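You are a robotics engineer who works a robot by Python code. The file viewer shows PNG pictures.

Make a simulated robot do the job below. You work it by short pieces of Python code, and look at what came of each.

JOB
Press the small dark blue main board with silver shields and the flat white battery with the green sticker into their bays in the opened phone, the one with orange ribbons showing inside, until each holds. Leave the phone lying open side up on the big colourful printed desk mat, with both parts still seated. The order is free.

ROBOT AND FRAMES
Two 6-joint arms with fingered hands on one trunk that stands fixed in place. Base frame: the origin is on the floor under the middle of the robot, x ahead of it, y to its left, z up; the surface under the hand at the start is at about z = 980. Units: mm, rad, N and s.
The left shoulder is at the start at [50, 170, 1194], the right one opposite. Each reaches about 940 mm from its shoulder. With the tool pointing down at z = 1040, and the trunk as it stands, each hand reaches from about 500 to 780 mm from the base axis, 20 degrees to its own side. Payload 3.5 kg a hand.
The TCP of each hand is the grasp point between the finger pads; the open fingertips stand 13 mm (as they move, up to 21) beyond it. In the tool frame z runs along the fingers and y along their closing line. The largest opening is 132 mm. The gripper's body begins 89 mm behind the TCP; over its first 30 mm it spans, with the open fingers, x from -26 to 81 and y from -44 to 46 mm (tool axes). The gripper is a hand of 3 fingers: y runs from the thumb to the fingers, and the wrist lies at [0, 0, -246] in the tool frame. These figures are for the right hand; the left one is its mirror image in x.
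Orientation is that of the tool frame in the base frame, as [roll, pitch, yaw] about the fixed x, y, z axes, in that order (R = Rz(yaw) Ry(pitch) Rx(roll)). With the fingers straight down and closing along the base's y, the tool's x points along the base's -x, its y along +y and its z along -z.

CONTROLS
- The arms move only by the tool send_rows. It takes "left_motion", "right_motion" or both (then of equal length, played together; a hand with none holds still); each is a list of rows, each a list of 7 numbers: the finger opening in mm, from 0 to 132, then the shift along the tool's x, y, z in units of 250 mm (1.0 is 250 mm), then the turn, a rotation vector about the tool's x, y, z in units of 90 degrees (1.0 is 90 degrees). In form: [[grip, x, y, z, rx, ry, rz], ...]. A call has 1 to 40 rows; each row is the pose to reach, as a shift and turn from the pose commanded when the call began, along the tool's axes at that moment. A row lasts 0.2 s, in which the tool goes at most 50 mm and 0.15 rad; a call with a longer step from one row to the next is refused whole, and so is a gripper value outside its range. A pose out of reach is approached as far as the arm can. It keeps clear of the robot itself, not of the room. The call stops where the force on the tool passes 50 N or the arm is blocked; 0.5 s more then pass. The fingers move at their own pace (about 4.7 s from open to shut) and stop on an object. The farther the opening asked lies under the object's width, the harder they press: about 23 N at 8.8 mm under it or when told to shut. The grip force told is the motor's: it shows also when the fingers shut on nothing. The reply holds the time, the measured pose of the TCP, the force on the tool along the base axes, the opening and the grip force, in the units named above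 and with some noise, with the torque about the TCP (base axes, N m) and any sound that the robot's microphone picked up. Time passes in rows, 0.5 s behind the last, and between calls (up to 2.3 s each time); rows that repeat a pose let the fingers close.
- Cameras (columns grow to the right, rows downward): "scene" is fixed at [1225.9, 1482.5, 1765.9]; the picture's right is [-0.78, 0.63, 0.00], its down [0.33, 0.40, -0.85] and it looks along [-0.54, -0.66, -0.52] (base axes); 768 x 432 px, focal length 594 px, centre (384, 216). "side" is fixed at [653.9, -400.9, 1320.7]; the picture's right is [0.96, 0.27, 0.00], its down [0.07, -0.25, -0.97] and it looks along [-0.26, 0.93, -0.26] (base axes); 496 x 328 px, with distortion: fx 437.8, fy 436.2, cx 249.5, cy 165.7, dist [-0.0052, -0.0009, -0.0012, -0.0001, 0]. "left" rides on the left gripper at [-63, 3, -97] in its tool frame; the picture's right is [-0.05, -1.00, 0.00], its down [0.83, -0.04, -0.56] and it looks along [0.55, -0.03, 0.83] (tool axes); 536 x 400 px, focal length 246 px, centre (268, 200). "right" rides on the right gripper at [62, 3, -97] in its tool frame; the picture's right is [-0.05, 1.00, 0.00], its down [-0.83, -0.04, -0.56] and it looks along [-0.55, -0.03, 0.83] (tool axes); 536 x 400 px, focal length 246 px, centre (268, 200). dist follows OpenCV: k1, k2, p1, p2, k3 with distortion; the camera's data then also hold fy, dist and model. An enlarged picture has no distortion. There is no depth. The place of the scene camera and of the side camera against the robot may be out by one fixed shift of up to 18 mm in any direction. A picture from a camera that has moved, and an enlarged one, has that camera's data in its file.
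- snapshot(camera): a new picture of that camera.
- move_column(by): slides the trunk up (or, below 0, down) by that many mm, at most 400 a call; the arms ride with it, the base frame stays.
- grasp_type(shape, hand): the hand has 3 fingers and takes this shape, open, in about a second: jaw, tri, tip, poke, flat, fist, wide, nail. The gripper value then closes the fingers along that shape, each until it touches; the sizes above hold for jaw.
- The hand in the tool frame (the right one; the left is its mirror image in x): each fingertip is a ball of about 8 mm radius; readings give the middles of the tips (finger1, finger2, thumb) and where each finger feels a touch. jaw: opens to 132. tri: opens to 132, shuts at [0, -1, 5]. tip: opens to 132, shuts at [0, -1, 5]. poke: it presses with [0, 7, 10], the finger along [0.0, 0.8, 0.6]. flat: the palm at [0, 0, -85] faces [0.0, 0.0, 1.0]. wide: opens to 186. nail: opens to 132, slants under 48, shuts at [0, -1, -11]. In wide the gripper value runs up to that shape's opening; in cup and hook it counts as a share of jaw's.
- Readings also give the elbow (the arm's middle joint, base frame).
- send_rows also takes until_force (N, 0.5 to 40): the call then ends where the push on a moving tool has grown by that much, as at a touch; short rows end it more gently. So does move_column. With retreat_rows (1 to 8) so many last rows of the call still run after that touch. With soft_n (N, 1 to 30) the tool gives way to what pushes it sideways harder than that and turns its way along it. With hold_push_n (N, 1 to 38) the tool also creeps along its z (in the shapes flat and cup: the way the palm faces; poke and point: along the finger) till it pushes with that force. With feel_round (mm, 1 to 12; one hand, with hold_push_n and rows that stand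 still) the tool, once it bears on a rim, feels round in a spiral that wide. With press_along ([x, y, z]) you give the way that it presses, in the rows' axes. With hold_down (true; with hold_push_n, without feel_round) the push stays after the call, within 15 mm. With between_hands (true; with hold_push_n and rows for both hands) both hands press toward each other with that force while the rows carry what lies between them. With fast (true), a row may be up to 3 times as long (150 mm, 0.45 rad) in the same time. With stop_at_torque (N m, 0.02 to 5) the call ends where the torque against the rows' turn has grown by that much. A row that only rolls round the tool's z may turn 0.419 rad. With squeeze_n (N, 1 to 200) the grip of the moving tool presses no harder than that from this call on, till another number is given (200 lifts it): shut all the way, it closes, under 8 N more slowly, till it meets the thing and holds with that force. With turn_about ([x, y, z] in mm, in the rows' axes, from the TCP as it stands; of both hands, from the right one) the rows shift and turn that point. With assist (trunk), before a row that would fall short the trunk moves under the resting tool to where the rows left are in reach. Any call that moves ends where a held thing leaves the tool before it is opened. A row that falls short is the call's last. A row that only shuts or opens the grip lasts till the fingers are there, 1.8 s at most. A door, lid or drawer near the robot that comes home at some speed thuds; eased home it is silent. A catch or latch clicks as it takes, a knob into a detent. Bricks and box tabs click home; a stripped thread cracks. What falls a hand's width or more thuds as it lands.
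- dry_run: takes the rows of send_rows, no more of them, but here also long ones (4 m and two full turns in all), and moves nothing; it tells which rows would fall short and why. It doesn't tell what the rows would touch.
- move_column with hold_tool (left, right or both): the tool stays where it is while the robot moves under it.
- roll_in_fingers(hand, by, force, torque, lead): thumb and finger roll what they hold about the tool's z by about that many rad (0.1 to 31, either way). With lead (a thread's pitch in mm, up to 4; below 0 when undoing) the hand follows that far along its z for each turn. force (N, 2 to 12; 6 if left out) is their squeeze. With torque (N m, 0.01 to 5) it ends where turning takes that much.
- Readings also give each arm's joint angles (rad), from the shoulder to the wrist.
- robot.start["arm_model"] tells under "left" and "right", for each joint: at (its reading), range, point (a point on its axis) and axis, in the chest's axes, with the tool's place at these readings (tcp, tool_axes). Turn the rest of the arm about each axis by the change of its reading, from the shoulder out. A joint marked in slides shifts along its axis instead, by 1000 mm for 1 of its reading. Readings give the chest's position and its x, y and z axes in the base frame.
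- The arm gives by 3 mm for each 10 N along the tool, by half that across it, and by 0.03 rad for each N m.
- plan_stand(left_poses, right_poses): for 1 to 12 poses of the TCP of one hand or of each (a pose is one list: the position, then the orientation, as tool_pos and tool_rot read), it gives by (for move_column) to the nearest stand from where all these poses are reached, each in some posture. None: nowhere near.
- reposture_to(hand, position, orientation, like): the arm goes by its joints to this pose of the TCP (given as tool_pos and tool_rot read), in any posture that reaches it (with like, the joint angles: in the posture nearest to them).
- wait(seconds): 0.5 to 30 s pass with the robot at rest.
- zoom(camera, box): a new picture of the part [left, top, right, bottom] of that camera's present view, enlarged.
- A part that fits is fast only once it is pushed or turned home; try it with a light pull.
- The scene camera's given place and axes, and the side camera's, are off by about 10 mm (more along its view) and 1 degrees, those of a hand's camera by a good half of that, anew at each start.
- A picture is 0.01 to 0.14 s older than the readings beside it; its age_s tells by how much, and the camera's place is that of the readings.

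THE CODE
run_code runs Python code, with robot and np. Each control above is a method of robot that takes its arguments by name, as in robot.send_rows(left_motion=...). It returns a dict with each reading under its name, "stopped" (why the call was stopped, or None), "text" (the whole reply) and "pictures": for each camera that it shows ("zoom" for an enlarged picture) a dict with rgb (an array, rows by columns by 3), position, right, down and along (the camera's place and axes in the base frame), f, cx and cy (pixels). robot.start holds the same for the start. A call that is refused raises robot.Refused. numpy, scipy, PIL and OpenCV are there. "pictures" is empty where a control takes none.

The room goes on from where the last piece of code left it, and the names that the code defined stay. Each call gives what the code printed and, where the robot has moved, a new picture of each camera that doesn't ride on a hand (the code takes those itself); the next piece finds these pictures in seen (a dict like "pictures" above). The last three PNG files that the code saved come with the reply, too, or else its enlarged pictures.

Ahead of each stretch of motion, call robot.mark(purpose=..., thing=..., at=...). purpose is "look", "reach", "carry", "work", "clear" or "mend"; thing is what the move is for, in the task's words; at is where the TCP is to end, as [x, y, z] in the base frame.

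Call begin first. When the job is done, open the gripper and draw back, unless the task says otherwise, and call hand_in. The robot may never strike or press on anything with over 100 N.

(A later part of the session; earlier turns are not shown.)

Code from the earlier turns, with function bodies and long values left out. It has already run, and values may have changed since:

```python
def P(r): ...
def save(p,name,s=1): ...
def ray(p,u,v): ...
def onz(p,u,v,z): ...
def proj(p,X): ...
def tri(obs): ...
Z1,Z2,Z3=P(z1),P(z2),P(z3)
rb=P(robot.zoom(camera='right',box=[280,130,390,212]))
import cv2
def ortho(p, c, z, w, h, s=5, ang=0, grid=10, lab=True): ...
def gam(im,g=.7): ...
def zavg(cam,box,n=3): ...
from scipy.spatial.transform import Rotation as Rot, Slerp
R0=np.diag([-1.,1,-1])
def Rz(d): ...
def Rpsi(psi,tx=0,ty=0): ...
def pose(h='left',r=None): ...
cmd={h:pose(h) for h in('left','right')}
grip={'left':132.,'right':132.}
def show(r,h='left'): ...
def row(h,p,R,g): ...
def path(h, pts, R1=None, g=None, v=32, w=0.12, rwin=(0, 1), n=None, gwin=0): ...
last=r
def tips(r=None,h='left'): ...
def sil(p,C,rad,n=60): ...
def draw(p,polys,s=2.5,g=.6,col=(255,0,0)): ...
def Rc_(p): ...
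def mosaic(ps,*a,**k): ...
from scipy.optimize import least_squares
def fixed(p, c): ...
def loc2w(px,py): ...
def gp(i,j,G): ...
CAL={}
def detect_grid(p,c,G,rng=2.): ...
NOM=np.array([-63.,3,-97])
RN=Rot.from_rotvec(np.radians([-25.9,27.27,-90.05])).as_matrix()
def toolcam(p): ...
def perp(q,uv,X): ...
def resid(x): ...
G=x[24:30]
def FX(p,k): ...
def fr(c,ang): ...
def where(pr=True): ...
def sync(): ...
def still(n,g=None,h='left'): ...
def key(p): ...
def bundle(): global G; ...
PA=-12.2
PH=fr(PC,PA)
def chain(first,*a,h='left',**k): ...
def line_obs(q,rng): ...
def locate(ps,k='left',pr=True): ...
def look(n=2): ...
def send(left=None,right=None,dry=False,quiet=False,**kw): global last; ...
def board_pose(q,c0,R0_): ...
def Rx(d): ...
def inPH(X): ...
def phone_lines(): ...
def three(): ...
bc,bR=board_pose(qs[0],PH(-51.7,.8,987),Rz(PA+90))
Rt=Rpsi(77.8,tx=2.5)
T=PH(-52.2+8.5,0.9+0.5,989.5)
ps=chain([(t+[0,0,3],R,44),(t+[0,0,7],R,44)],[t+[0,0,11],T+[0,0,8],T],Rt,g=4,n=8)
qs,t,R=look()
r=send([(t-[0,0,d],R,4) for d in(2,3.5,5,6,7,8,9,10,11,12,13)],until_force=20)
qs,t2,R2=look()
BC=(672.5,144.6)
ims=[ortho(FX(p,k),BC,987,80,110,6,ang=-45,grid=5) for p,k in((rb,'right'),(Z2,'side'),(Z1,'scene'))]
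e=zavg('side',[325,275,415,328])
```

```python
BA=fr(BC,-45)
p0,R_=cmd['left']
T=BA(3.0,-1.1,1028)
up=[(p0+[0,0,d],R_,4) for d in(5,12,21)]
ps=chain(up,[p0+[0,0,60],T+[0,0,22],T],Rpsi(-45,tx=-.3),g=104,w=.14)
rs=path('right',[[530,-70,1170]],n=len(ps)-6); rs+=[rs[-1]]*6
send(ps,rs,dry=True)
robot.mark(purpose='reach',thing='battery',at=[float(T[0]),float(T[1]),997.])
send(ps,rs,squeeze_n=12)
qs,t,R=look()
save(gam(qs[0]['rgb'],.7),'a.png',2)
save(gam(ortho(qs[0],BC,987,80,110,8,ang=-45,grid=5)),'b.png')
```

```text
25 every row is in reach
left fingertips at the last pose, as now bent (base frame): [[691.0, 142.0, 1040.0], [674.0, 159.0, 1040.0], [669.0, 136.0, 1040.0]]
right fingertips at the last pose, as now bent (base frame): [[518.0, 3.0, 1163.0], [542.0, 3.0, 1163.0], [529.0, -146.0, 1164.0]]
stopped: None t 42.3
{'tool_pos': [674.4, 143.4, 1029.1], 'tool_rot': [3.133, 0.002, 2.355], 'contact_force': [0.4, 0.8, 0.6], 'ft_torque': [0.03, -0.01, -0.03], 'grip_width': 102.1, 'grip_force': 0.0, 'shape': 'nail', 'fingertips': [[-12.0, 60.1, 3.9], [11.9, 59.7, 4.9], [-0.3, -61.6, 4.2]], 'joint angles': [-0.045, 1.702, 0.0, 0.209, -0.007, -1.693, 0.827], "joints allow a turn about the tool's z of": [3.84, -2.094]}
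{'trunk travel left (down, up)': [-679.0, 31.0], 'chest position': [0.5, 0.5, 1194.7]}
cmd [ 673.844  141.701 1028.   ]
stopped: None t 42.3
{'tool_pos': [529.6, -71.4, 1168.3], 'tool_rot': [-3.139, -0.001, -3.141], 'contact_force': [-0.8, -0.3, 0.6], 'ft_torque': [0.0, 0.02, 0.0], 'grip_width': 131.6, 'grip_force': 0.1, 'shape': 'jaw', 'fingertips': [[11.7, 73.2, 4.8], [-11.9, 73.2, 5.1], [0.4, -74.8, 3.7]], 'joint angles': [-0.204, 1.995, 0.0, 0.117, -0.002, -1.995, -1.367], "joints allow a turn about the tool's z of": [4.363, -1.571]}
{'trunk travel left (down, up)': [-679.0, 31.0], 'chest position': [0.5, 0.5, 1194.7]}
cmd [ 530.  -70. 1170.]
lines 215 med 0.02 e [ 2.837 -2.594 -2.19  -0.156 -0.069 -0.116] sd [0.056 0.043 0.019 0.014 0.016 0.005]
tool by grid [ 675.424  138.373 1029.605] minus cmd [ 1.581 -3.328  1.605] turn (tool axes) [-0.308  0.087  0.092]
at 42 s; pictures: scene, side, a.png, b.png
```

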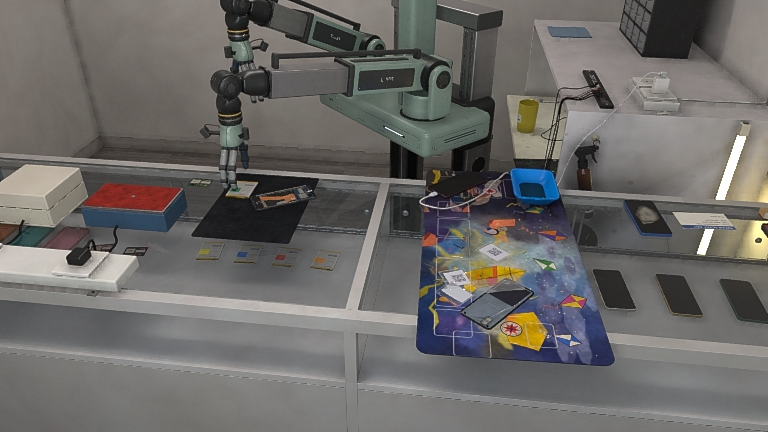

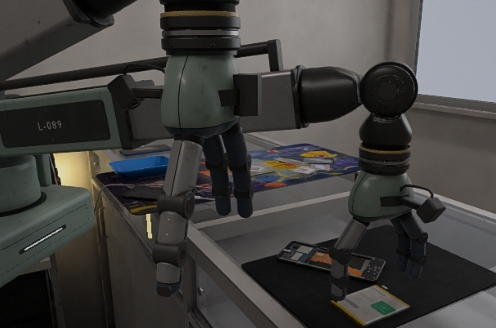

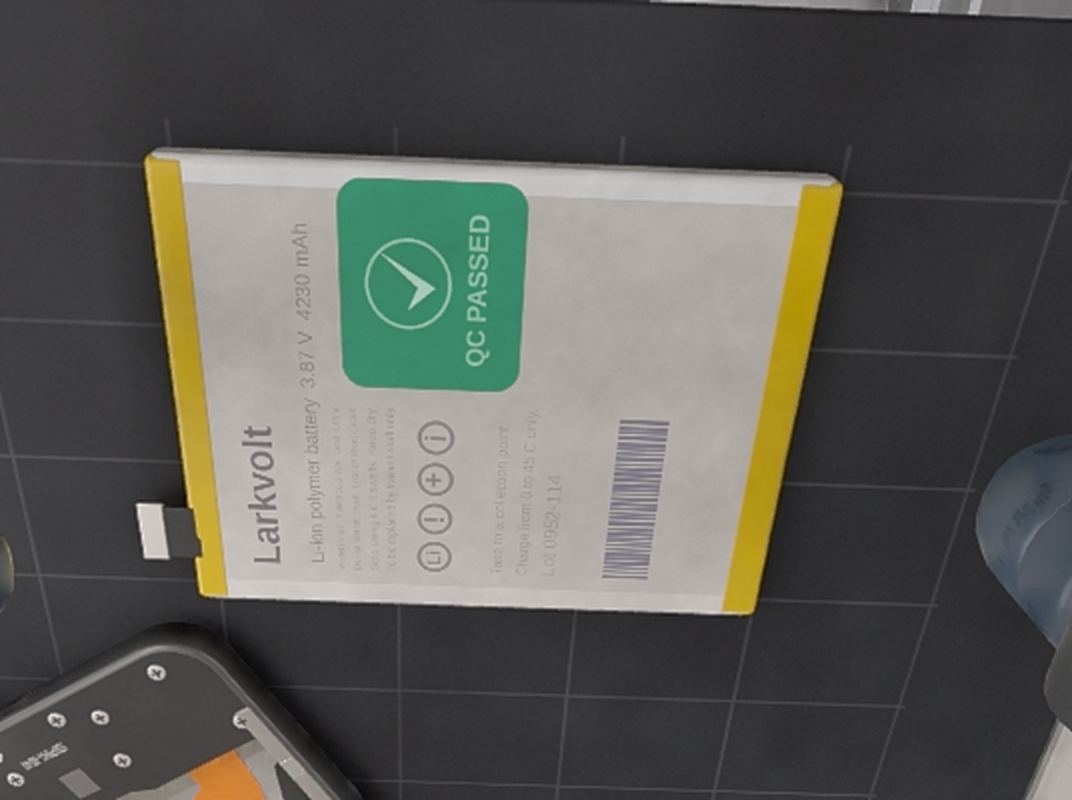

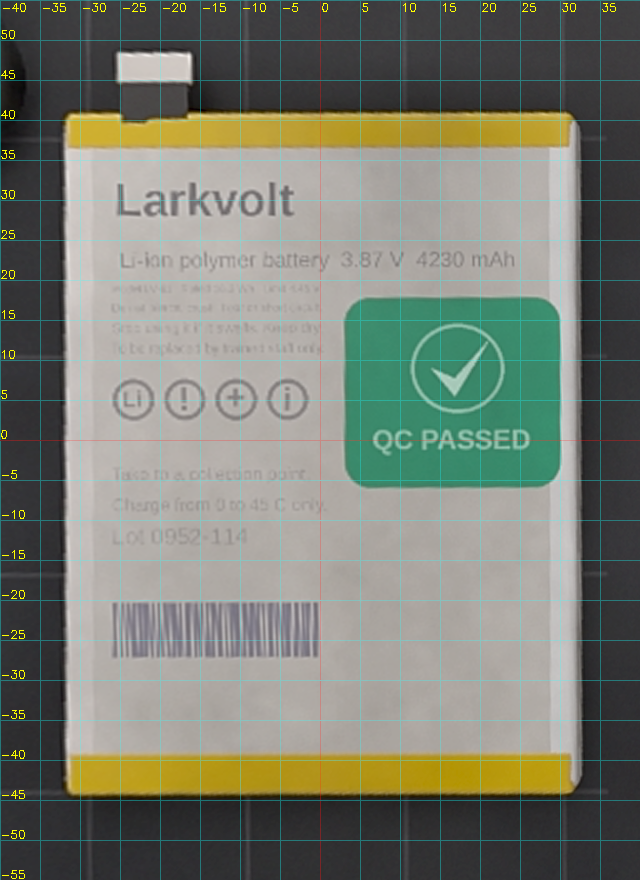

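```python
def plane_img(q,c,Rp,w,h,s):
    W,H=int(w*s),int(h*s)
    U,V=np.meshgrid((np.arange(W)+.5-W/2)/s,(H/2-np.arange(H)-.5)/s)
    X=c+U[...,None]*Rp[:,0]+V[...,None]*Rp[:,1]; uv=proj(q,X.reshape(-1,3)).reshape(H,W,2)-.5
    return cv2.remap(np.ascontiguousarray(q['rgb']),uv[...,0].astype(np.float32),uv[...,1].astype(np.float32),cv2.INTER_CUBIC)
BAT0=(BA(0,-1.7,987),Rz(-45)); BT=plane_img(qs[0],*BAT0,80,110,8)
BP=[(-22,32),(-14,32),(-6,32),(-20,24),(-8,24),(7,24),(20,24),(5,18),(17,11),(5,-2.5),(26,-2.5),(25,18),(17,2),(-22,7),(-14,7),(-5,7),(-23,-10.5),(-10,-10.5),(-2,-19),(-25,-25),(-2,-25),(-25,-19)]
def plane_pose(qq,c,Rp,TPL=BT,pts=BP,size=(80,110),s=8,hw=32):
    g=lambda im: cv2.GaussianBlur(im.astype(np.float32)[...,0],(0,0),1.2)
    T_=g(TPL)
    for sr in(36,10,5):
        ob=[]
        for q in qq:
            I=cv2.copyMakeBorder(g(plane_img(q,c,Rp,*size,s)),50,50,50,50,0)
            for x,y in pts:
                u=int(round((x+size[0]/2)*s));v=int(round((size[1]/2-y)*s))
                m=cv2.matchTemplate(I[v+50-hw-sr:v+50+hw+sr,u+50-hw-sr:u+50+hw+sr],T_[v-hw:v+hw,u-hw:u+hw],cv2.TM_CCOEFF_NORMED)
                i,j=np.unravel_index(m.argmax(),m.shape)
                if m[i,j]<.78 or i in(0,2*sr) or j in(0,2*sr): continue
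                dj=j-sr+.5*(m[i,j-1]-m[i,j+1])/(m[i,j-1]-2*m[i,j]+m[i,j+1]); di=i-sr+.5*(m[i-1,j]-m[i+1,j])/(m[i-1,j]-2*m[i,j]+m[i+1,j])
                ob.append((q,np.array([x,y,0.]),proj(q,c+Rp@[x+dj/s,y-di/s,0])))
        so=least_squares(lambda x:np.concatenate([proj(q,c+x[:3]+Rp@Rot.from_rotvec(np.radians(x[3:])).apply(X))-uv for q,X,uv in ob]+[x/20]),np.zeros(6),loss='soft_l1',f_scale=.5)
        c=c+so.x[:3]; Rp=Rp@Rot.from_rotvec(np.radians(so.x[3:])).as_matrix()
    print('patches',len(ob),'rms',np.sqrt(np.mean(so.fun**2)).round(2)); return c,Rp
cmd['left']=(t,R)
T=BA(4.3,-1.2,998)
send(path('left',[T+[0,0,14],T],Rpsi(-45,tx=0),g=94,v=12))
send(still(6),hold_push_n=3)
qs,t,R=look(); print(Rz(45)@(t-np.r_[BC,0]))
f1=zavg('side',[320,255,430,328]); save(gam(f1['rgb'],.55),'a.png',2.5)
f2=zavg('left',[110,40,430,280]); save(gam(f2['rgb'],.6),'b.png',2)
```

```text
stopped: None t 43.5
{'tool_pos': [674.6, 145.9, 996.6], 'tool_rot': [3.141, 0.002, 2.353], 'contact_force': [0.3, 0.0, 1.1], 'ft_torque': [0.04, -0.08, -0.01], 'grip_width': 94.2, 'grip_force': 0.1, 'shape': 'nail', 'fingertips': [[-11.6, 54.7, 4.4], [12.0, 54.9, 5.1], [-0.8, -56.2, 3.8]], 'touch': [None, [12.0, 58.6, 13.4], None], 'joint angles': [-0.038, 1.651, 0.0, 0.208, 0.0, -1.649, 0.822], "joints allow a turn about the tool's z of": [3.84, -2.094]}
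{'trunk travel left (down, up)': [-679.0, 31.0], 'chest position': [0.5, 0.5, 1194.7]}
cmd [674.692 140.711 998.   ]
stopped: None t 44.8
{'tool_pos': [674.9, 146.1, 996.2], 'tool_rot': [3.134, 0.002, 2.356], 'contact_force': [0.3, 0.5, 2.7], 'mean force': [-0.08, 0.01, 2.01], 'ft_torque': [0.08, -0.08, 0.0], 'grip_width': 94.2, 'grip_force': 0.1, 'shape': 'nail', 'fingertips': [[-11.6, 54.7, 4.4], [12.0, 54.9, 5.1], [-0.8, -56.2, 3.8]], 'touch': [[-11.2, 57.7, 13.8], [12.5, 58.2, 14.2], None], 'joint angles': [-0.038, 1.649, 0.0, 0.206, -0.003, -1.646, 0.822], "joints allow a turn about the tool's z of": [3.84, -2.094]}
{'trunk travel left (down, up)': [-679.0, 31.0], 'chest position': [0.3, 0.5, 1194.7]}
cmd [674.9 146.1 996.2]
lines 46 med 0.009 e [ 2.805 -0.188  0.335 -0.201 -0.148 -0.013] sd [0.107 0.907 0.604 0.038 0.033 0.015]
tool by grid [671.698 144.403 996.773] minus cmd [-3.202 -1.697  0.573] turn (tool axes) [-0.36   0.108  0.1  ]
[ -0.428  -0.706 996.773]
at 45 s; pictures: scene, side, a.png, b.png
```

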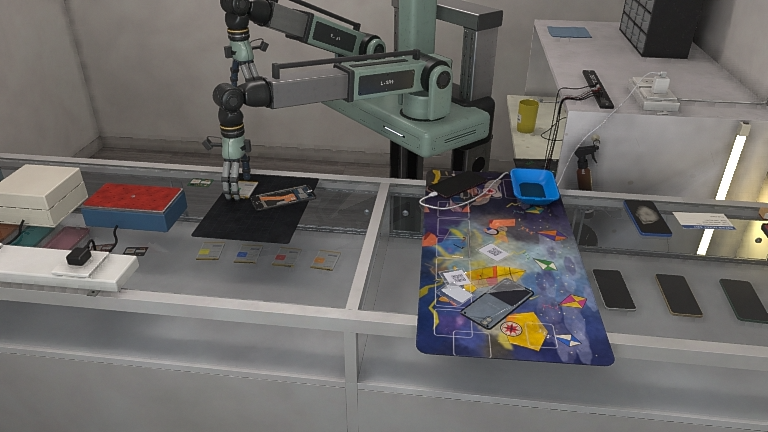

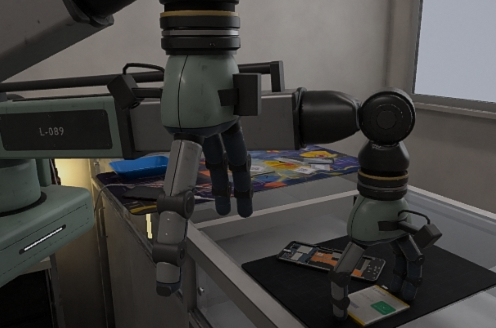

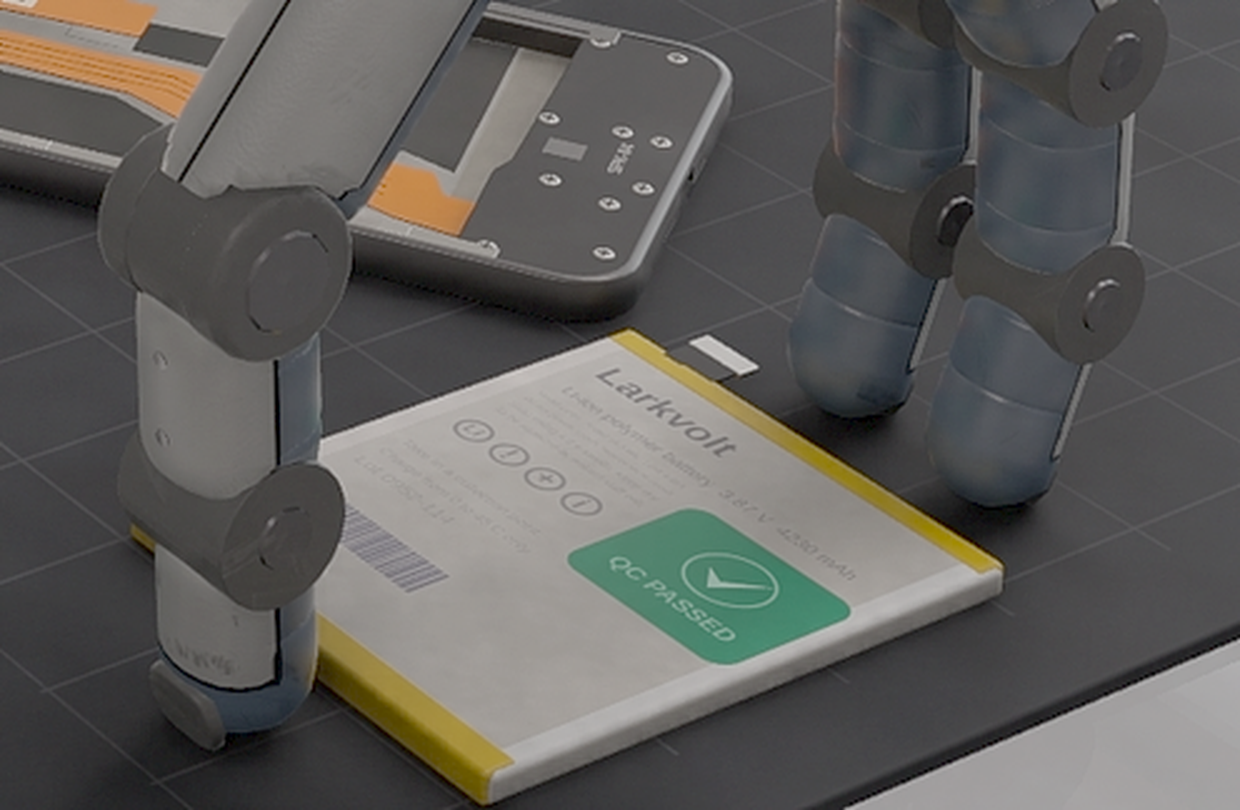

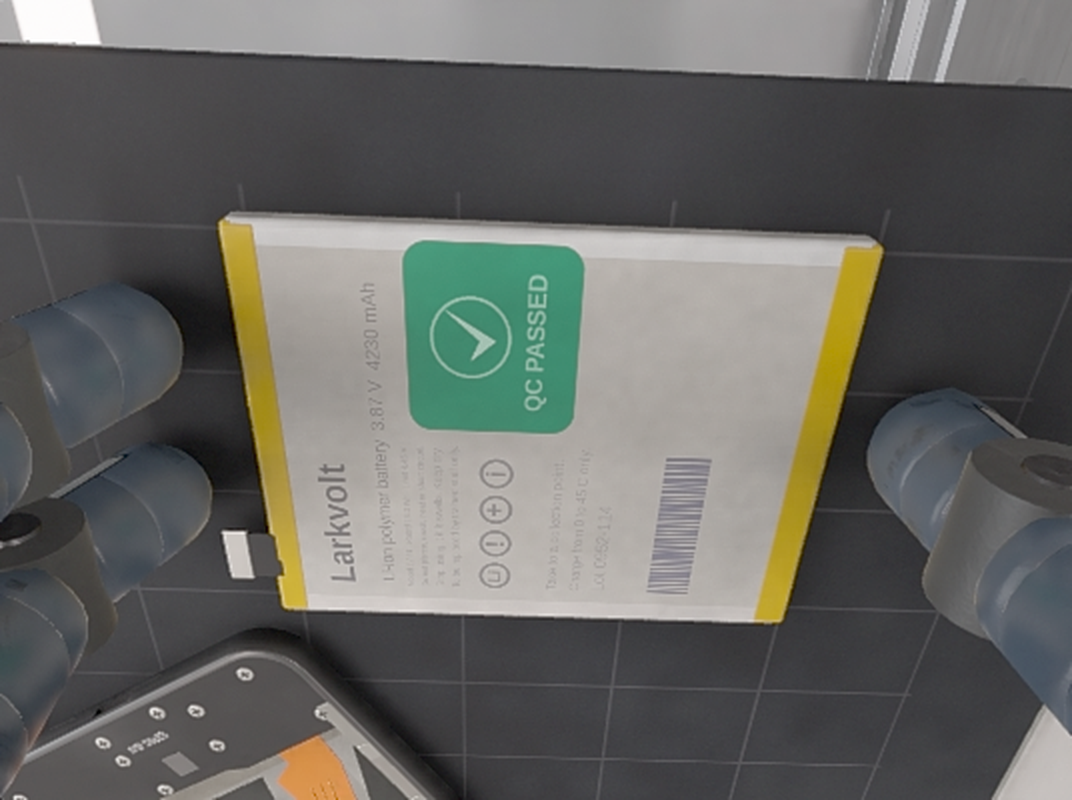

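```python
SH=np.array([1.,-4.,0])
def locate(ps,k='left',pr=True):
    global SH
    e0=np.r_[Rc_(ps[0]).T@SH,0,0,0] if k=='left' else np.zeros(6); e=e0.copy()
    for rng in(5,2,1.):
        ob=[(p,line_obs(fixed(p,CAL[k]+e),rng)) for p in ps]
        def res(e):
            r=[]
            for p,oo in ob:
                q=fixed(p,CAL[k]+e); r+=[(onz(q,*uv,G[2])-X)@n/.06 for X,n,uv in oo]
            return np.r_[r,(e-e0)[:3]/1.5,e[3:]/.15]
        so=least_squares(res,e,loss='soft_l1'); so=least_squares(res,so.x,loss='cauchy'); e=so.x
    q=fixed(ps[0],CAL[k]+e)
    Rn=Rc_(q)@Rot.from_rotvec(np.radians(CAL[k][3:])).as_matrix().T; R=Rn@RN.T; t=q['position']-Rn@CAL[k][:3]-R@NOM
    if pr: print('lines',len(so.fun)-6,'med',round(np.median(np.abs(so.fun))*.06,3),'shift',Rc_(ps[0])@e[:3],'sd',np.sqrt(np.diag(np.linalg.inv(so.jac.T@so.jac))))
    return [fixed(p,CAL[k]+e) for p in ps],t,R
def look(n=2):
    ps=[zavg('left',b,n) for b in([130,50,410,259],[0,0,280,209],[256,0,536,209],[130,180,420,396])]
    qs,t,R=locate(ps); print('tool by grid',t,'minus cmd',t-cmd['left'][0],'turn (tool axes)',np.degrees(Rot.from_matrix(cmd['left'][1].T@R).as_rotvec()))
    return qs,t,R
qs,t,R=look(); l=Rz(45)@(t-np.r_[BC,0]); print(l)
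c,Rp=plane_pose(qs[:1],*BAT0); print(c-BAT0[0],np.degrees(Rot.from_matrix(BAT0[1].T@Rp).as_rotvec()))
if abs(l[0]-4.3)<1.5:
    send(still(3,0),hold_push_n=4,squeeze_n=10)
    qs,t,R=look(); cmd['left']=(t,cmd['left'][1])
    c,Rp=plane_pose(qs[:1],*BAT0); print(c-BAT0[0],np.degrees(Rot.from_matrix(BAT0[1].T@Rp).as_rotvec()))
f1=zavg('side',[320,255,430,328]); save(gam(f1['rgb'],.55),'a.png',2.5)
save(gam(qs[0]['rgb'],.6),'b.png',2)
```

```text
lines 138 med 0.015 shift [ 1.497 -5.354 -0.365] sd [0.065 0.039 0.024 0.015 0.021 0.008]
tool by grid [675.093 141.05  996.781] minus cmd [ 0.193 -5.05   0.581] turn (tool axes) [-0.34   0.083  0.089]
[  4.343  -0.677 996.781]
patches 22 rms 0.05
[ 0.032 -0.017  0.075] [-0.005 -0.103 -0.005]
stopped: None t 50.5
{'tool_pos': [674.5, 145.3, 997.5], 'tool_rot': [-3.129, 0.002, 2.354], 'contact_force': [-2.0, -2.2, 3.9], 'mean force': [-1.77, -1.29, 4.66], 'ft_torque': [-0.19, 0.2, 0.02], 'grip_width': 61.1, 'grip_force': 10.4, 'shape': 'nail', 'fingertips': [[-12.0, 2.7, -13.2], [12.0, 3.1, -13.9], [0.6, -63.7, 6.2]], 'touch': [None, None, [1.6, -67.7, 14.3]], 'joint angles': [-0.037, 1.651, 0.0, 0.209, 0.01, -1.658, 0.82], "joints allow a turn about the tool's z of": [3.84, -2.094]}
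{'trunk travel left (down, up)': [-679.0, 31.0], 'chest position': [-0.0, 0.3, 1194.7]}
cmd [674.5 145.3 997.5]
lines 148 med 0.027 shift [ 0.015 -5.935 -0.471] sd [0.076 0.047 0.024 0.019 0.024 0.008]
tool by grid [673.835 139.143 997.673] minus cmd [-0.665 -6.157  0.173] turn (tool axes) [0.596 0.02  0.158]
patches 8 rms 0.1
[-2.135 -1.943  0.144] [ 0.171 -0.106 -0.42 ]
at 52 s; pictures: scene, side, a.png, b.png
```

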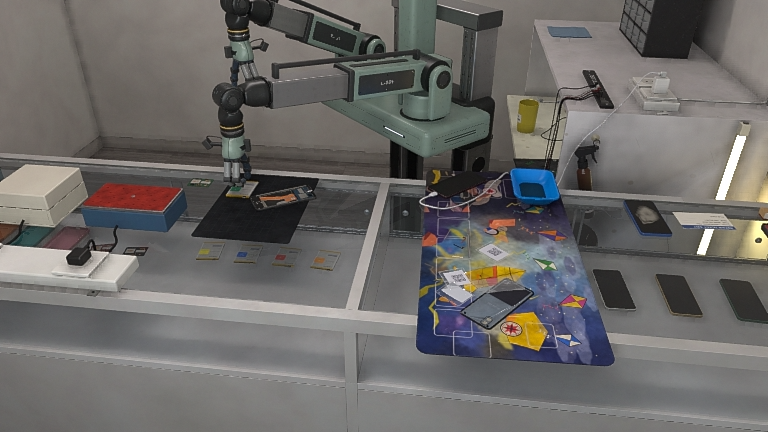

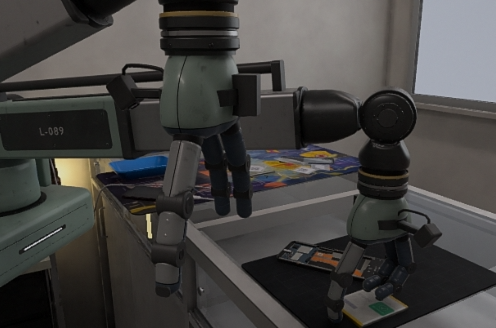

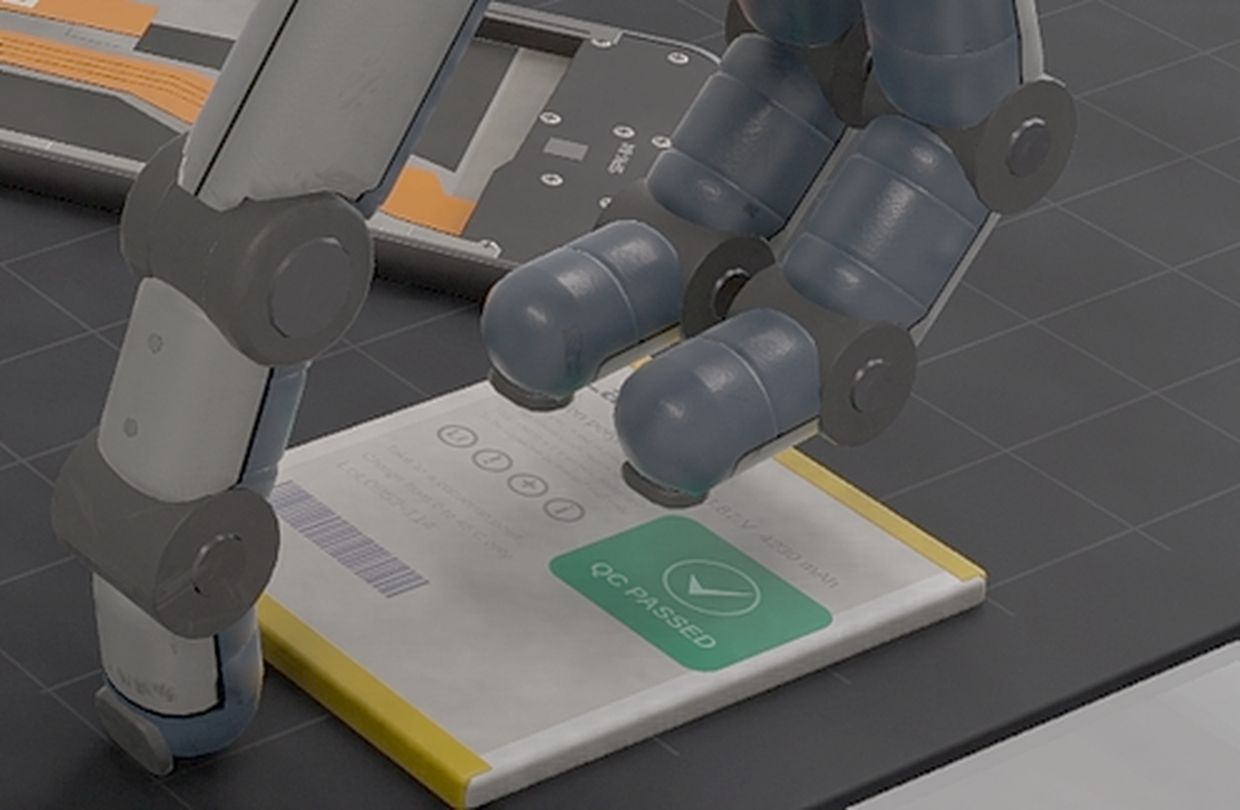

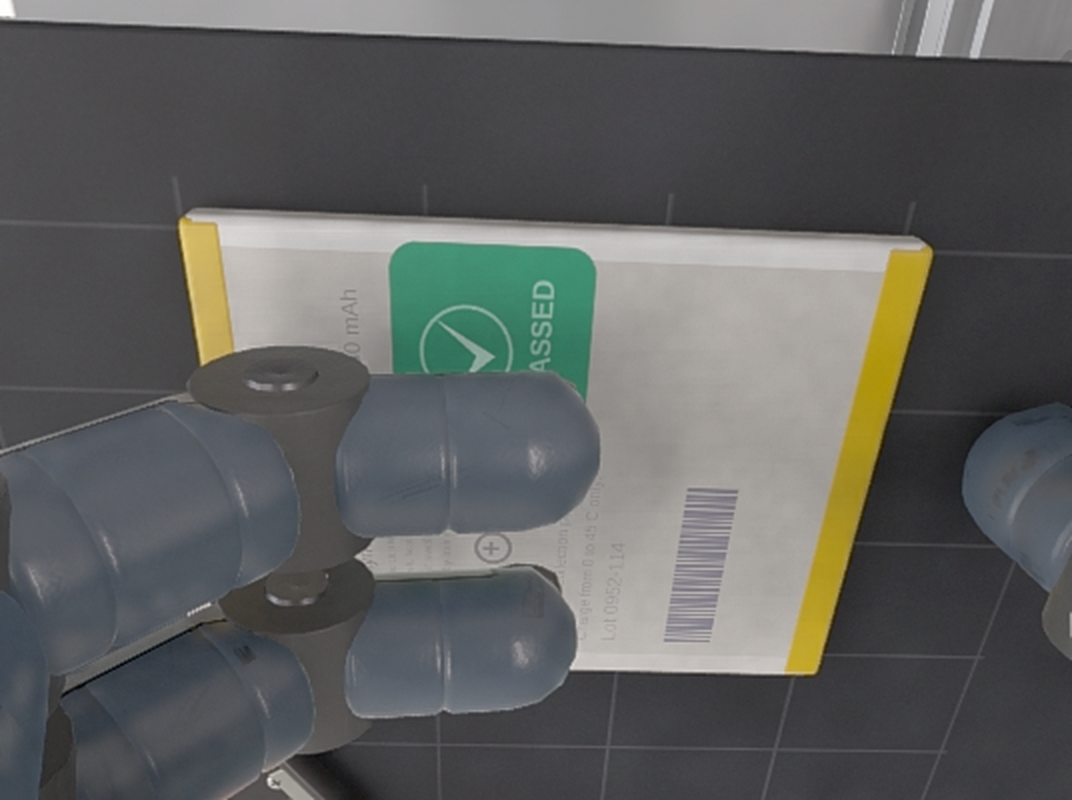

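```python
SH=np.array([1.,-5,0])
BAT1=(c,Rp); yaw=np.degrees(np.arctan2(Rp[1,0],Rp[0,0]))
T=c+Rp@[4.3,0.7,0]; T[2]=998.0
robot.mark(purpose='mend',thing='battery',at=[float(T[0]),float(T[1]),997.])
p0,R_=cmd['left']
send([(p0+[0,0,d],R_,132) for d in(2,6,12,17,19)])
last=robot.grasp_type(shape='jaw',hand='left'); show(last); grip['left']=132
qs,t,R=look(1); cmd['left']=(t,R)
c,Rp=plane_pose(qs[:1],*BAT1); print(c-BAT1[0],np.degrees(Rot.from_matrix(BAT1[1].T@Rp).as_rotvec()))
BAT1=(c,Rp); yaw=np.degrees(np.arctan2(Rp[1,0],Rp[0,0]))
T=c+Rp@[4.3,0.7,0]; T[2]=998.5
send(path('left',[T+[0,0,8],T],Rpsi(yaw,tx=-.35),g=90,n=9),until_force=3)
qs,t,R=look(); print(Rp.T@(t-c))
f1=zavg('side',[320,255,430,328]); save(gam(f1['rgb'],.55),'a.png',2.5)
save(gam(qs[0]['rgb'],.6),'b.png',2)
```

```text
stopped: None t 53.7
{'tool_pos': [676.5, 145.3, 1015.0], 'tool_rot': [-3.142, 0.002, 2.356], 'contact_force': [0.1, -0.3, 0.1], 'ft_torque': [-0.02, -0.02, 0.03], 'grip_width': 131.0, 'grip_force': 0.1, 'shape': 'nail', 'fingertips': [[-11.9, 73.8, 4.1], [12.3, 74.4, 5.2], [0.4, -75.4, 3.9]], 'joint angles': [-0.038, 1.677, 0.0, 0.209, 0.0, -1.677, 0.822], "joints allow a turn about the tool's z of": [3.84, -2.094]}
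{'trunk travel left (down, up)': [-679.0, 31.0], 'chest position': [0.5, 0.5, 1194.6]}
cmd [ 673.835  139.143 1016.673]
stopped: None t 54.6
{'tool_pos': [676.5, 145.2, 1015.3], 'tool_rot': [-3.142, 0.002, 2.356], 'contact_force': [-0.9, 0.2, 0.2], 'ft_torque': [0.03, 0.02, 0.02], 'grip_width': 131.1, 'grip_force': 0.2, 'shape': 'jaw', 'fingertips': [[-11.9, 73.8, 4.1], [12.3, 74.4, 5.2], [0.4, -75.4, 3.9]], 'joint angles': [-0.038, 1.679, 0.0, 0.209, 0.0, -1.677, 0.822]}
{'trunk travel left (down, up)': [-679.0, 31.0], 'chest position': [0.5, 0.5, 1194.7]}
lines 228 med 0.019 shift [ 1.565 -5.155  0.678] sd [0.05  0.034 0.017 0.012 0.015 0.005]
tool by grid [ 675.202  140.458 1015.228] minus cmd [ 1.368  1.316 -1.445] turn (tool axes) [-0.092  0.071  0.103]
patches 22 rms 0.05
[ 0.218  0.23  -0.14 ] [-0.095  0.11   0.036]
stopped: None t 58.0
{'tool_pos': [673.1, 144.5, 1000.4], 'tool_rot': [-3.142, 0.002, 2.356], 'contact_force': [0.9, 0.6, 0.0], 'ft_torque': [0.01, -0.03, -0.01], 'grip_width': 89.6, 'grip_force': 0.2, 'shape': 'jaw', 'fingertips': [[-12.2, 53.1, 5.0], [12.7, 52.8, 6.0], [0.5, -54.1, 4.1]], 'joint angles': [-0.042, 1.653, 0.0, 0.206, 0.0, -1.653, 0.824], "joints allow a turn about the tool's z of": [3.84, -2.094]}
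{'trunk travel left (down, up)': [-679.0, 31.0], 'chest position': [0.5, 0.5, 1194.7]}
cmd [672.899 139.116 998.5  ]
lines 147 med 0.014 shift [ 0.443 -5.135 -0.175] sd [0.057 0.049 0.024 0.019 0.018 0.007]
tool by grid [672.76  138.881 999.079] minus cmd [-0.139 -0.236  0.579] turn (tool axes) [ 0.267  0.081 -0.283]
[ 4.369  0.452 12.075]
at 58 s; pictures: scene, side, a.png, b.png
```

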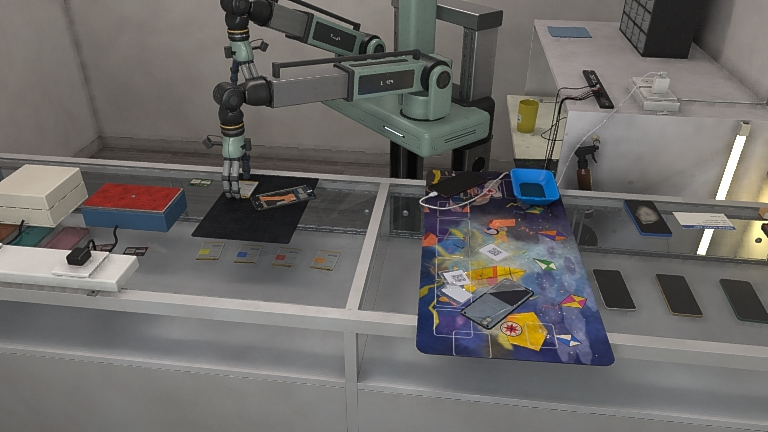

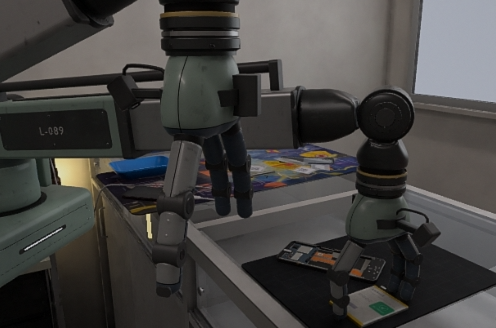

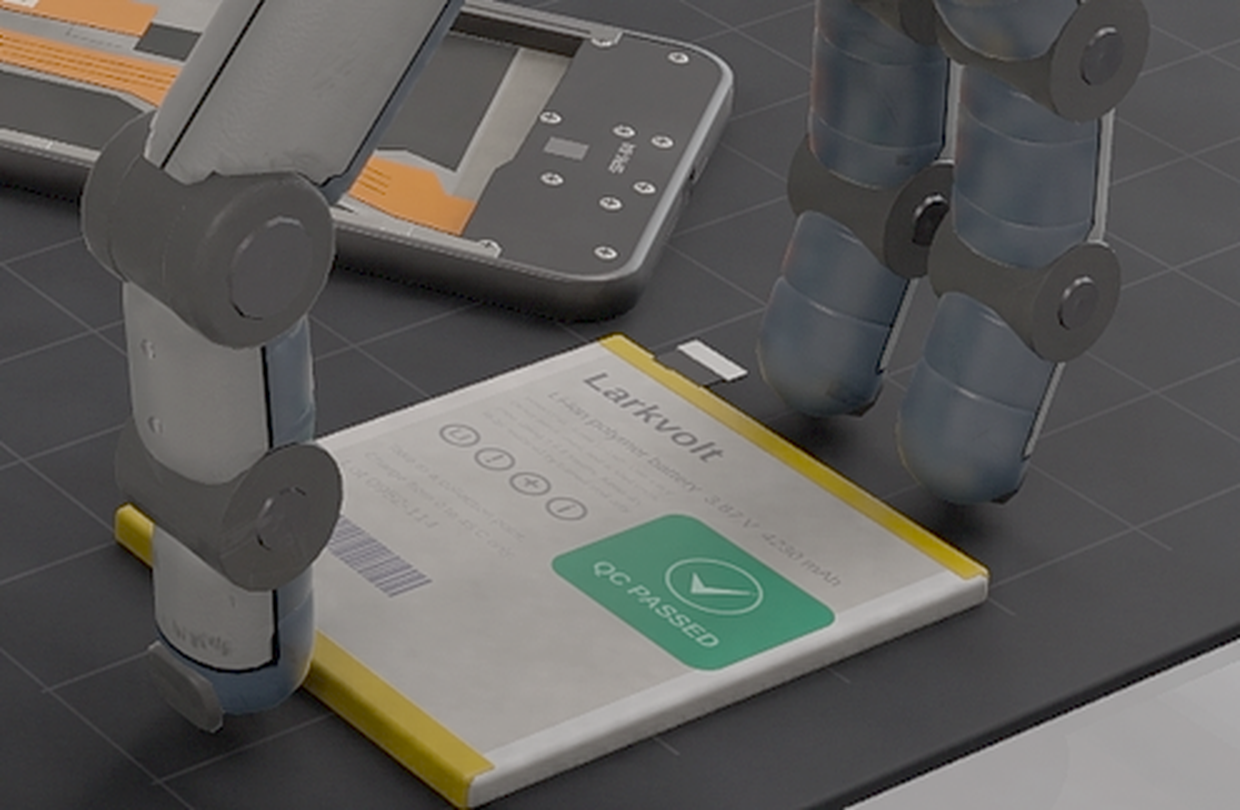

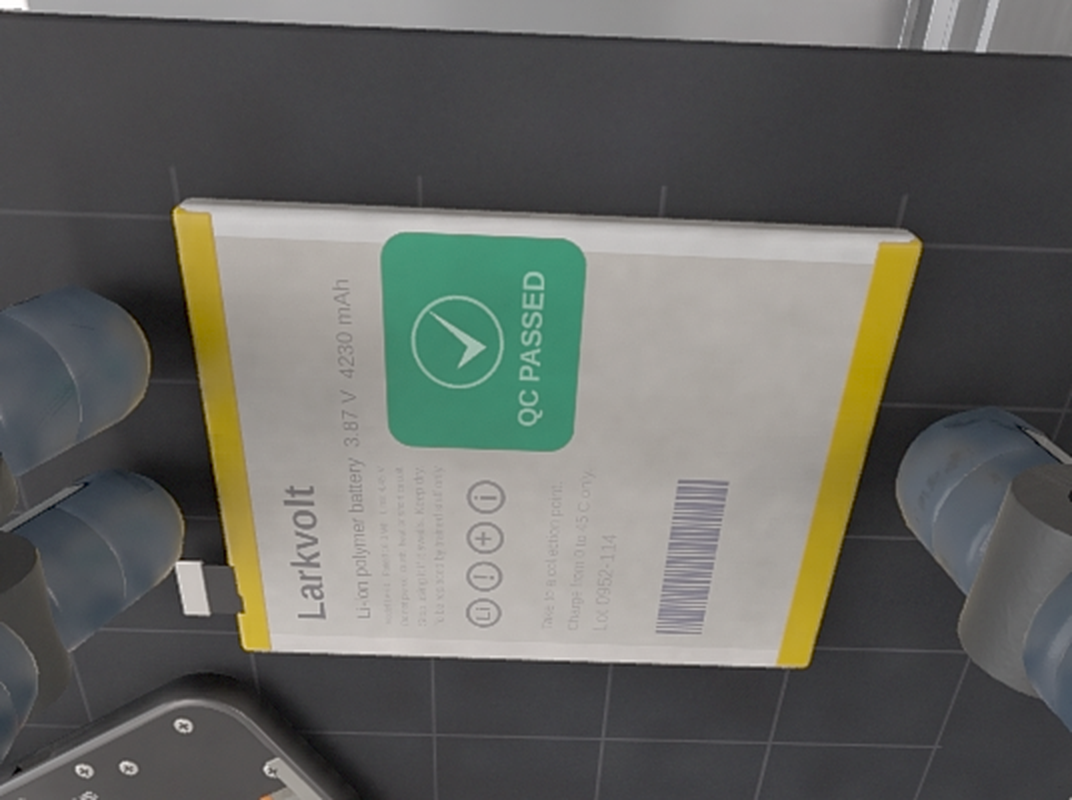

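```python
cmd['left']=(t,R); Rt=Rpsi(yaw+.2,tx=-.45); T=np.r_[t[:2],996.8]
send([((t+T)/2,Rt,90),(T,Rt,90),(T,Rt,90),(T,Rt,72)],squeeze_n=10)
qs,t,R=look(); print(Rp.T@(t-c))
c,Rp=plane_pose(qs[:1],*BAT1); print(c-BAT1[0],np.degrees(Rot.from_matrix(BAT1[1].T@Rp).as_rotvec()))
f1=zavg('side',[320,255,430,328]); save(gam(f1['rgb'],.55),'a.png',2.5)
save(gam(qs[0]['rgb'],.6),'b.png',2)
```

```text
stopped: None t 60.0
{'tool_pos': [673.6, 144.5, 997.3], 'tool_rot': [3.133, 0.0, 2.355], 'contact_force': [0.5, -0.4, 1.9], 'mean force': [0.32, 0.35, 1.01], 'ft_torque': [0.05, 0.0, 0.01], 'grip_width': 75.6, 'grip_force': 5.2, 'shape': 'jaw', 'fingertips': [[-12.8, 45.0, 4.4], [11.7, 44.1, 5.4], [0.5, -46.5, 3.4]], 'touch': [[-10.8, 40.9, 9.9], [12.3, 41.0, 9.9], [-0.1, -42.0, 9.7]], 'joint angles': [-0.044, 1.651, 0.0, 0.204, -0.007, -1.644, 0.827], "joints allow a turn about the tool's z of": [3.84, -2.094]}
{'trunk travel left (down, up)': [-679.0, 31.0], 'chest position': [0.4, 0.5, 1194.7]}
cmd [672.76  138.881 996.8  ]
lines 132 med 0.018 shift [ 0.704 -4.043 -0.523] sd [0.058 0.05  0.023 0.019 0.019 0.008]
tool by grid [672.588 138.855 997.456] minus cmd [-0.172 -0.025  0.656] turn (tool axes) [-0.159  0.13  -0.088]
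[ 4.267  0.309 10.452]
patches 22 rms 0.05
[-0.209 -0.187  0.006] [-0.033 -0.057 -0.044]
at 60 s; pictures: scene, side, a.png, b.png
```

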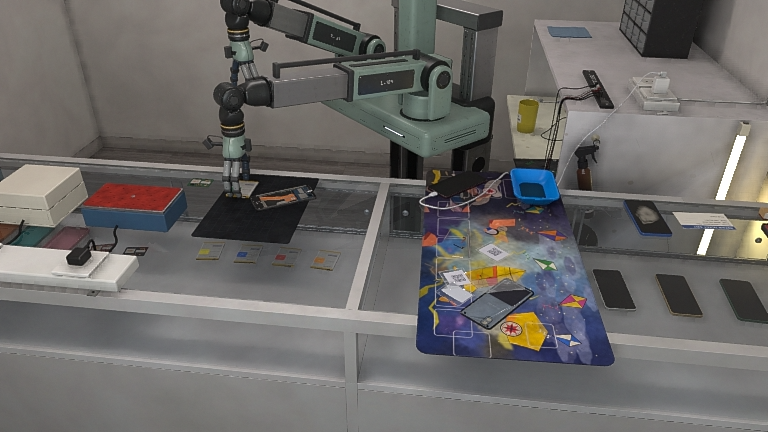

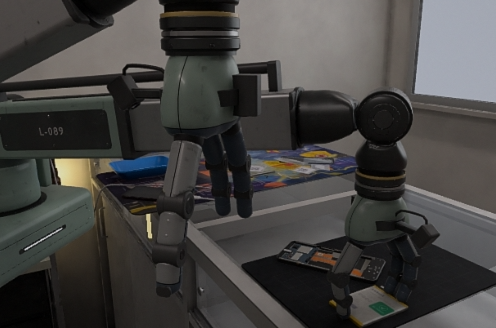

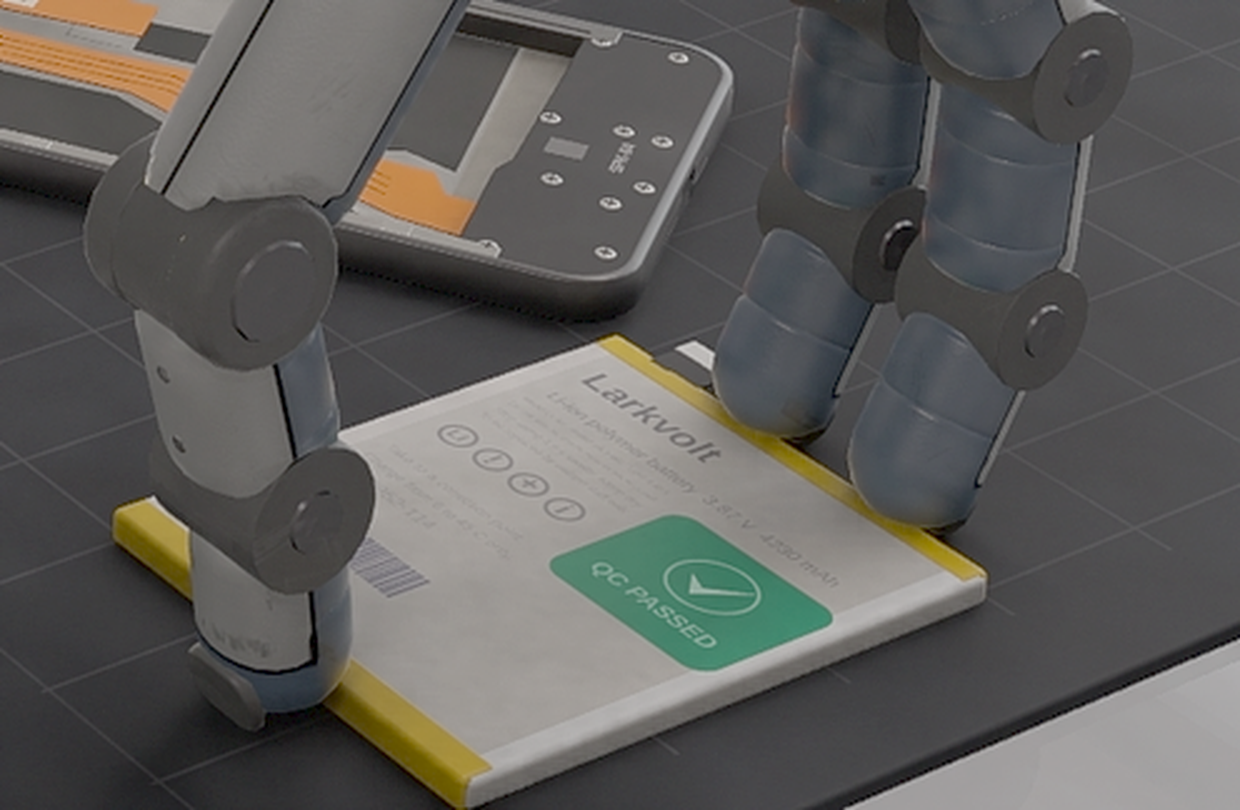

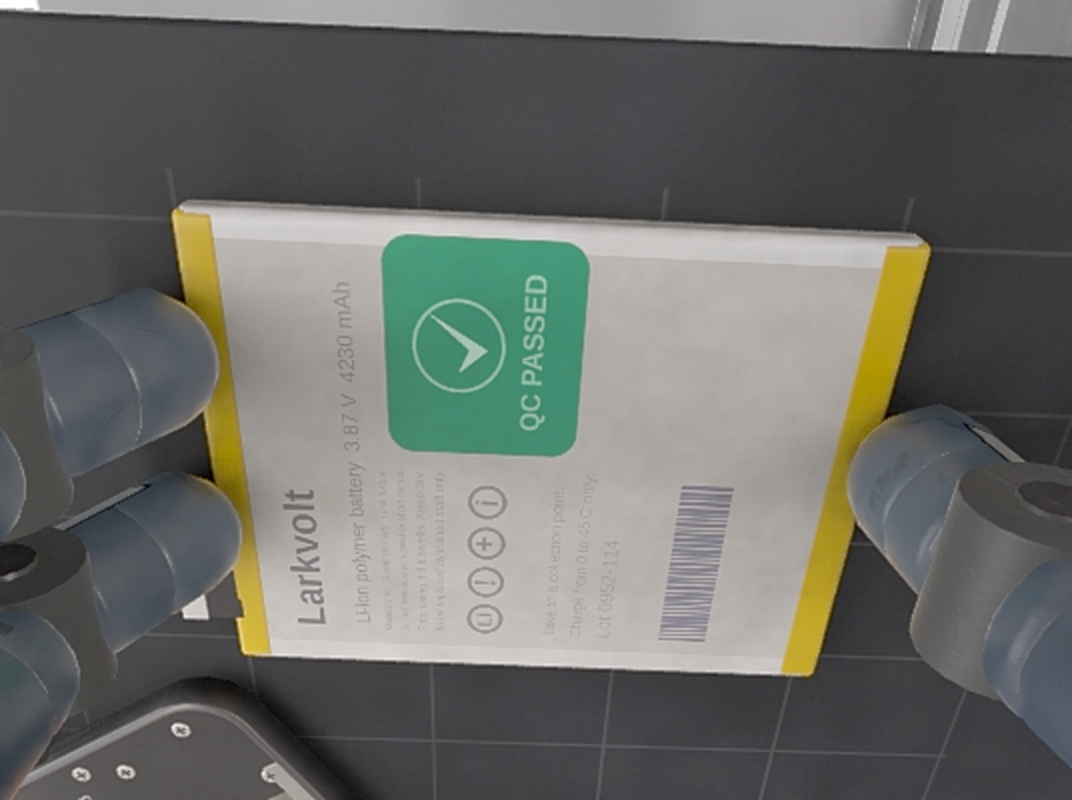

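```python
at,aR=R.T@(c-t),R.T@Rp; print('in tool',at)
robot.mark(purpose='carry',thing='battery',at=[float(v) for v in PH(15.5,4.3,1002)])
p0,R_=cmd['left']
send([(p0+[0,0,d],R_,72) for d in(1,2.5,5,8,11)])
qs,t,R=look(1)
def batt(g=None):
    c,Rp=plane_pose(qs[:1],*(g or (t+R@at,R@aR))); print('battery',c,'in tool',R.T@(c-t),np.degrees(Rot.from_matrix(R0@R.T@Rp).as_rotvec()),'in phone',inPH(c),np.degrees(Rot.from_matrix(Rz(PA+90).T@Rp).as_rotvec())); return c,Rp
f1=zavg('side',[320,255,430,328],1); save(gam(f1['rgb'],.55),'a.png',2.5)
save(gam(qs[0]['rgb'],.6),'b.png',2)
c,Rp=batt()
```

```text
in tool [ 4.26  -0.665 10.45 ]
stopped: stopped in row 5 (left hand): the held thing left the tool; the commanded pose is now the measured one t 61.4
{'tool_pos': [673.8, 144.1, 1007.4], 'tool_rot': [3.133, 0.0, 2.355], 'contact_force': [-0.3, 0.6, -1.1], 'ft_torque': [0.05, 0.0, -0.06], 'grip_width': 71.4, 'grip_force': 0.0, 'shape': 'jaw', 'fingertips': [[-12.2, 42.8, 5.3], [11.7, 42.9, 4.6], [-0.1, -45.0, 3.5]], 'joint angles': [-0.044, 1.667, 0.0, 0.204, -0.005, -1.66, 0.826], "joints allow a turn about the tool's z of": [3.84, -2.094]}
{'trunk travel left (down, up)': [-679.0, 31.0], 'chest position': [0.5, 0.5, 1194.6], 'stopped in row 5 (left hand)': 'the held thing left the tool; the commanded pose is now the measured one'}
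cmd [ 673.8  144.1 1007.4]
lines 147 med 0.017 shift [ 1.275 -4.463  0.948] sd [0.062 0.049 0.023 0.018 0.019 0.007]
tool by grid [ 672.329  139.412 1007.23 ] minus cmd [-1.471 -4.688 -0.17 ] turn (tool axes) [-0.054  0.093  0.03 ]
patches 22 rms 0.05
battery [669.229 141.495 987.061] in tool [ 3.631 -0.917 20.167] [-0.53  -0.195 -0.36 ] in phone [ 87.385 -96.927 987.061] [  -0.099   -0.075 -123.259]
at 61 s; pictures: scene, side, a.png, b.png
```

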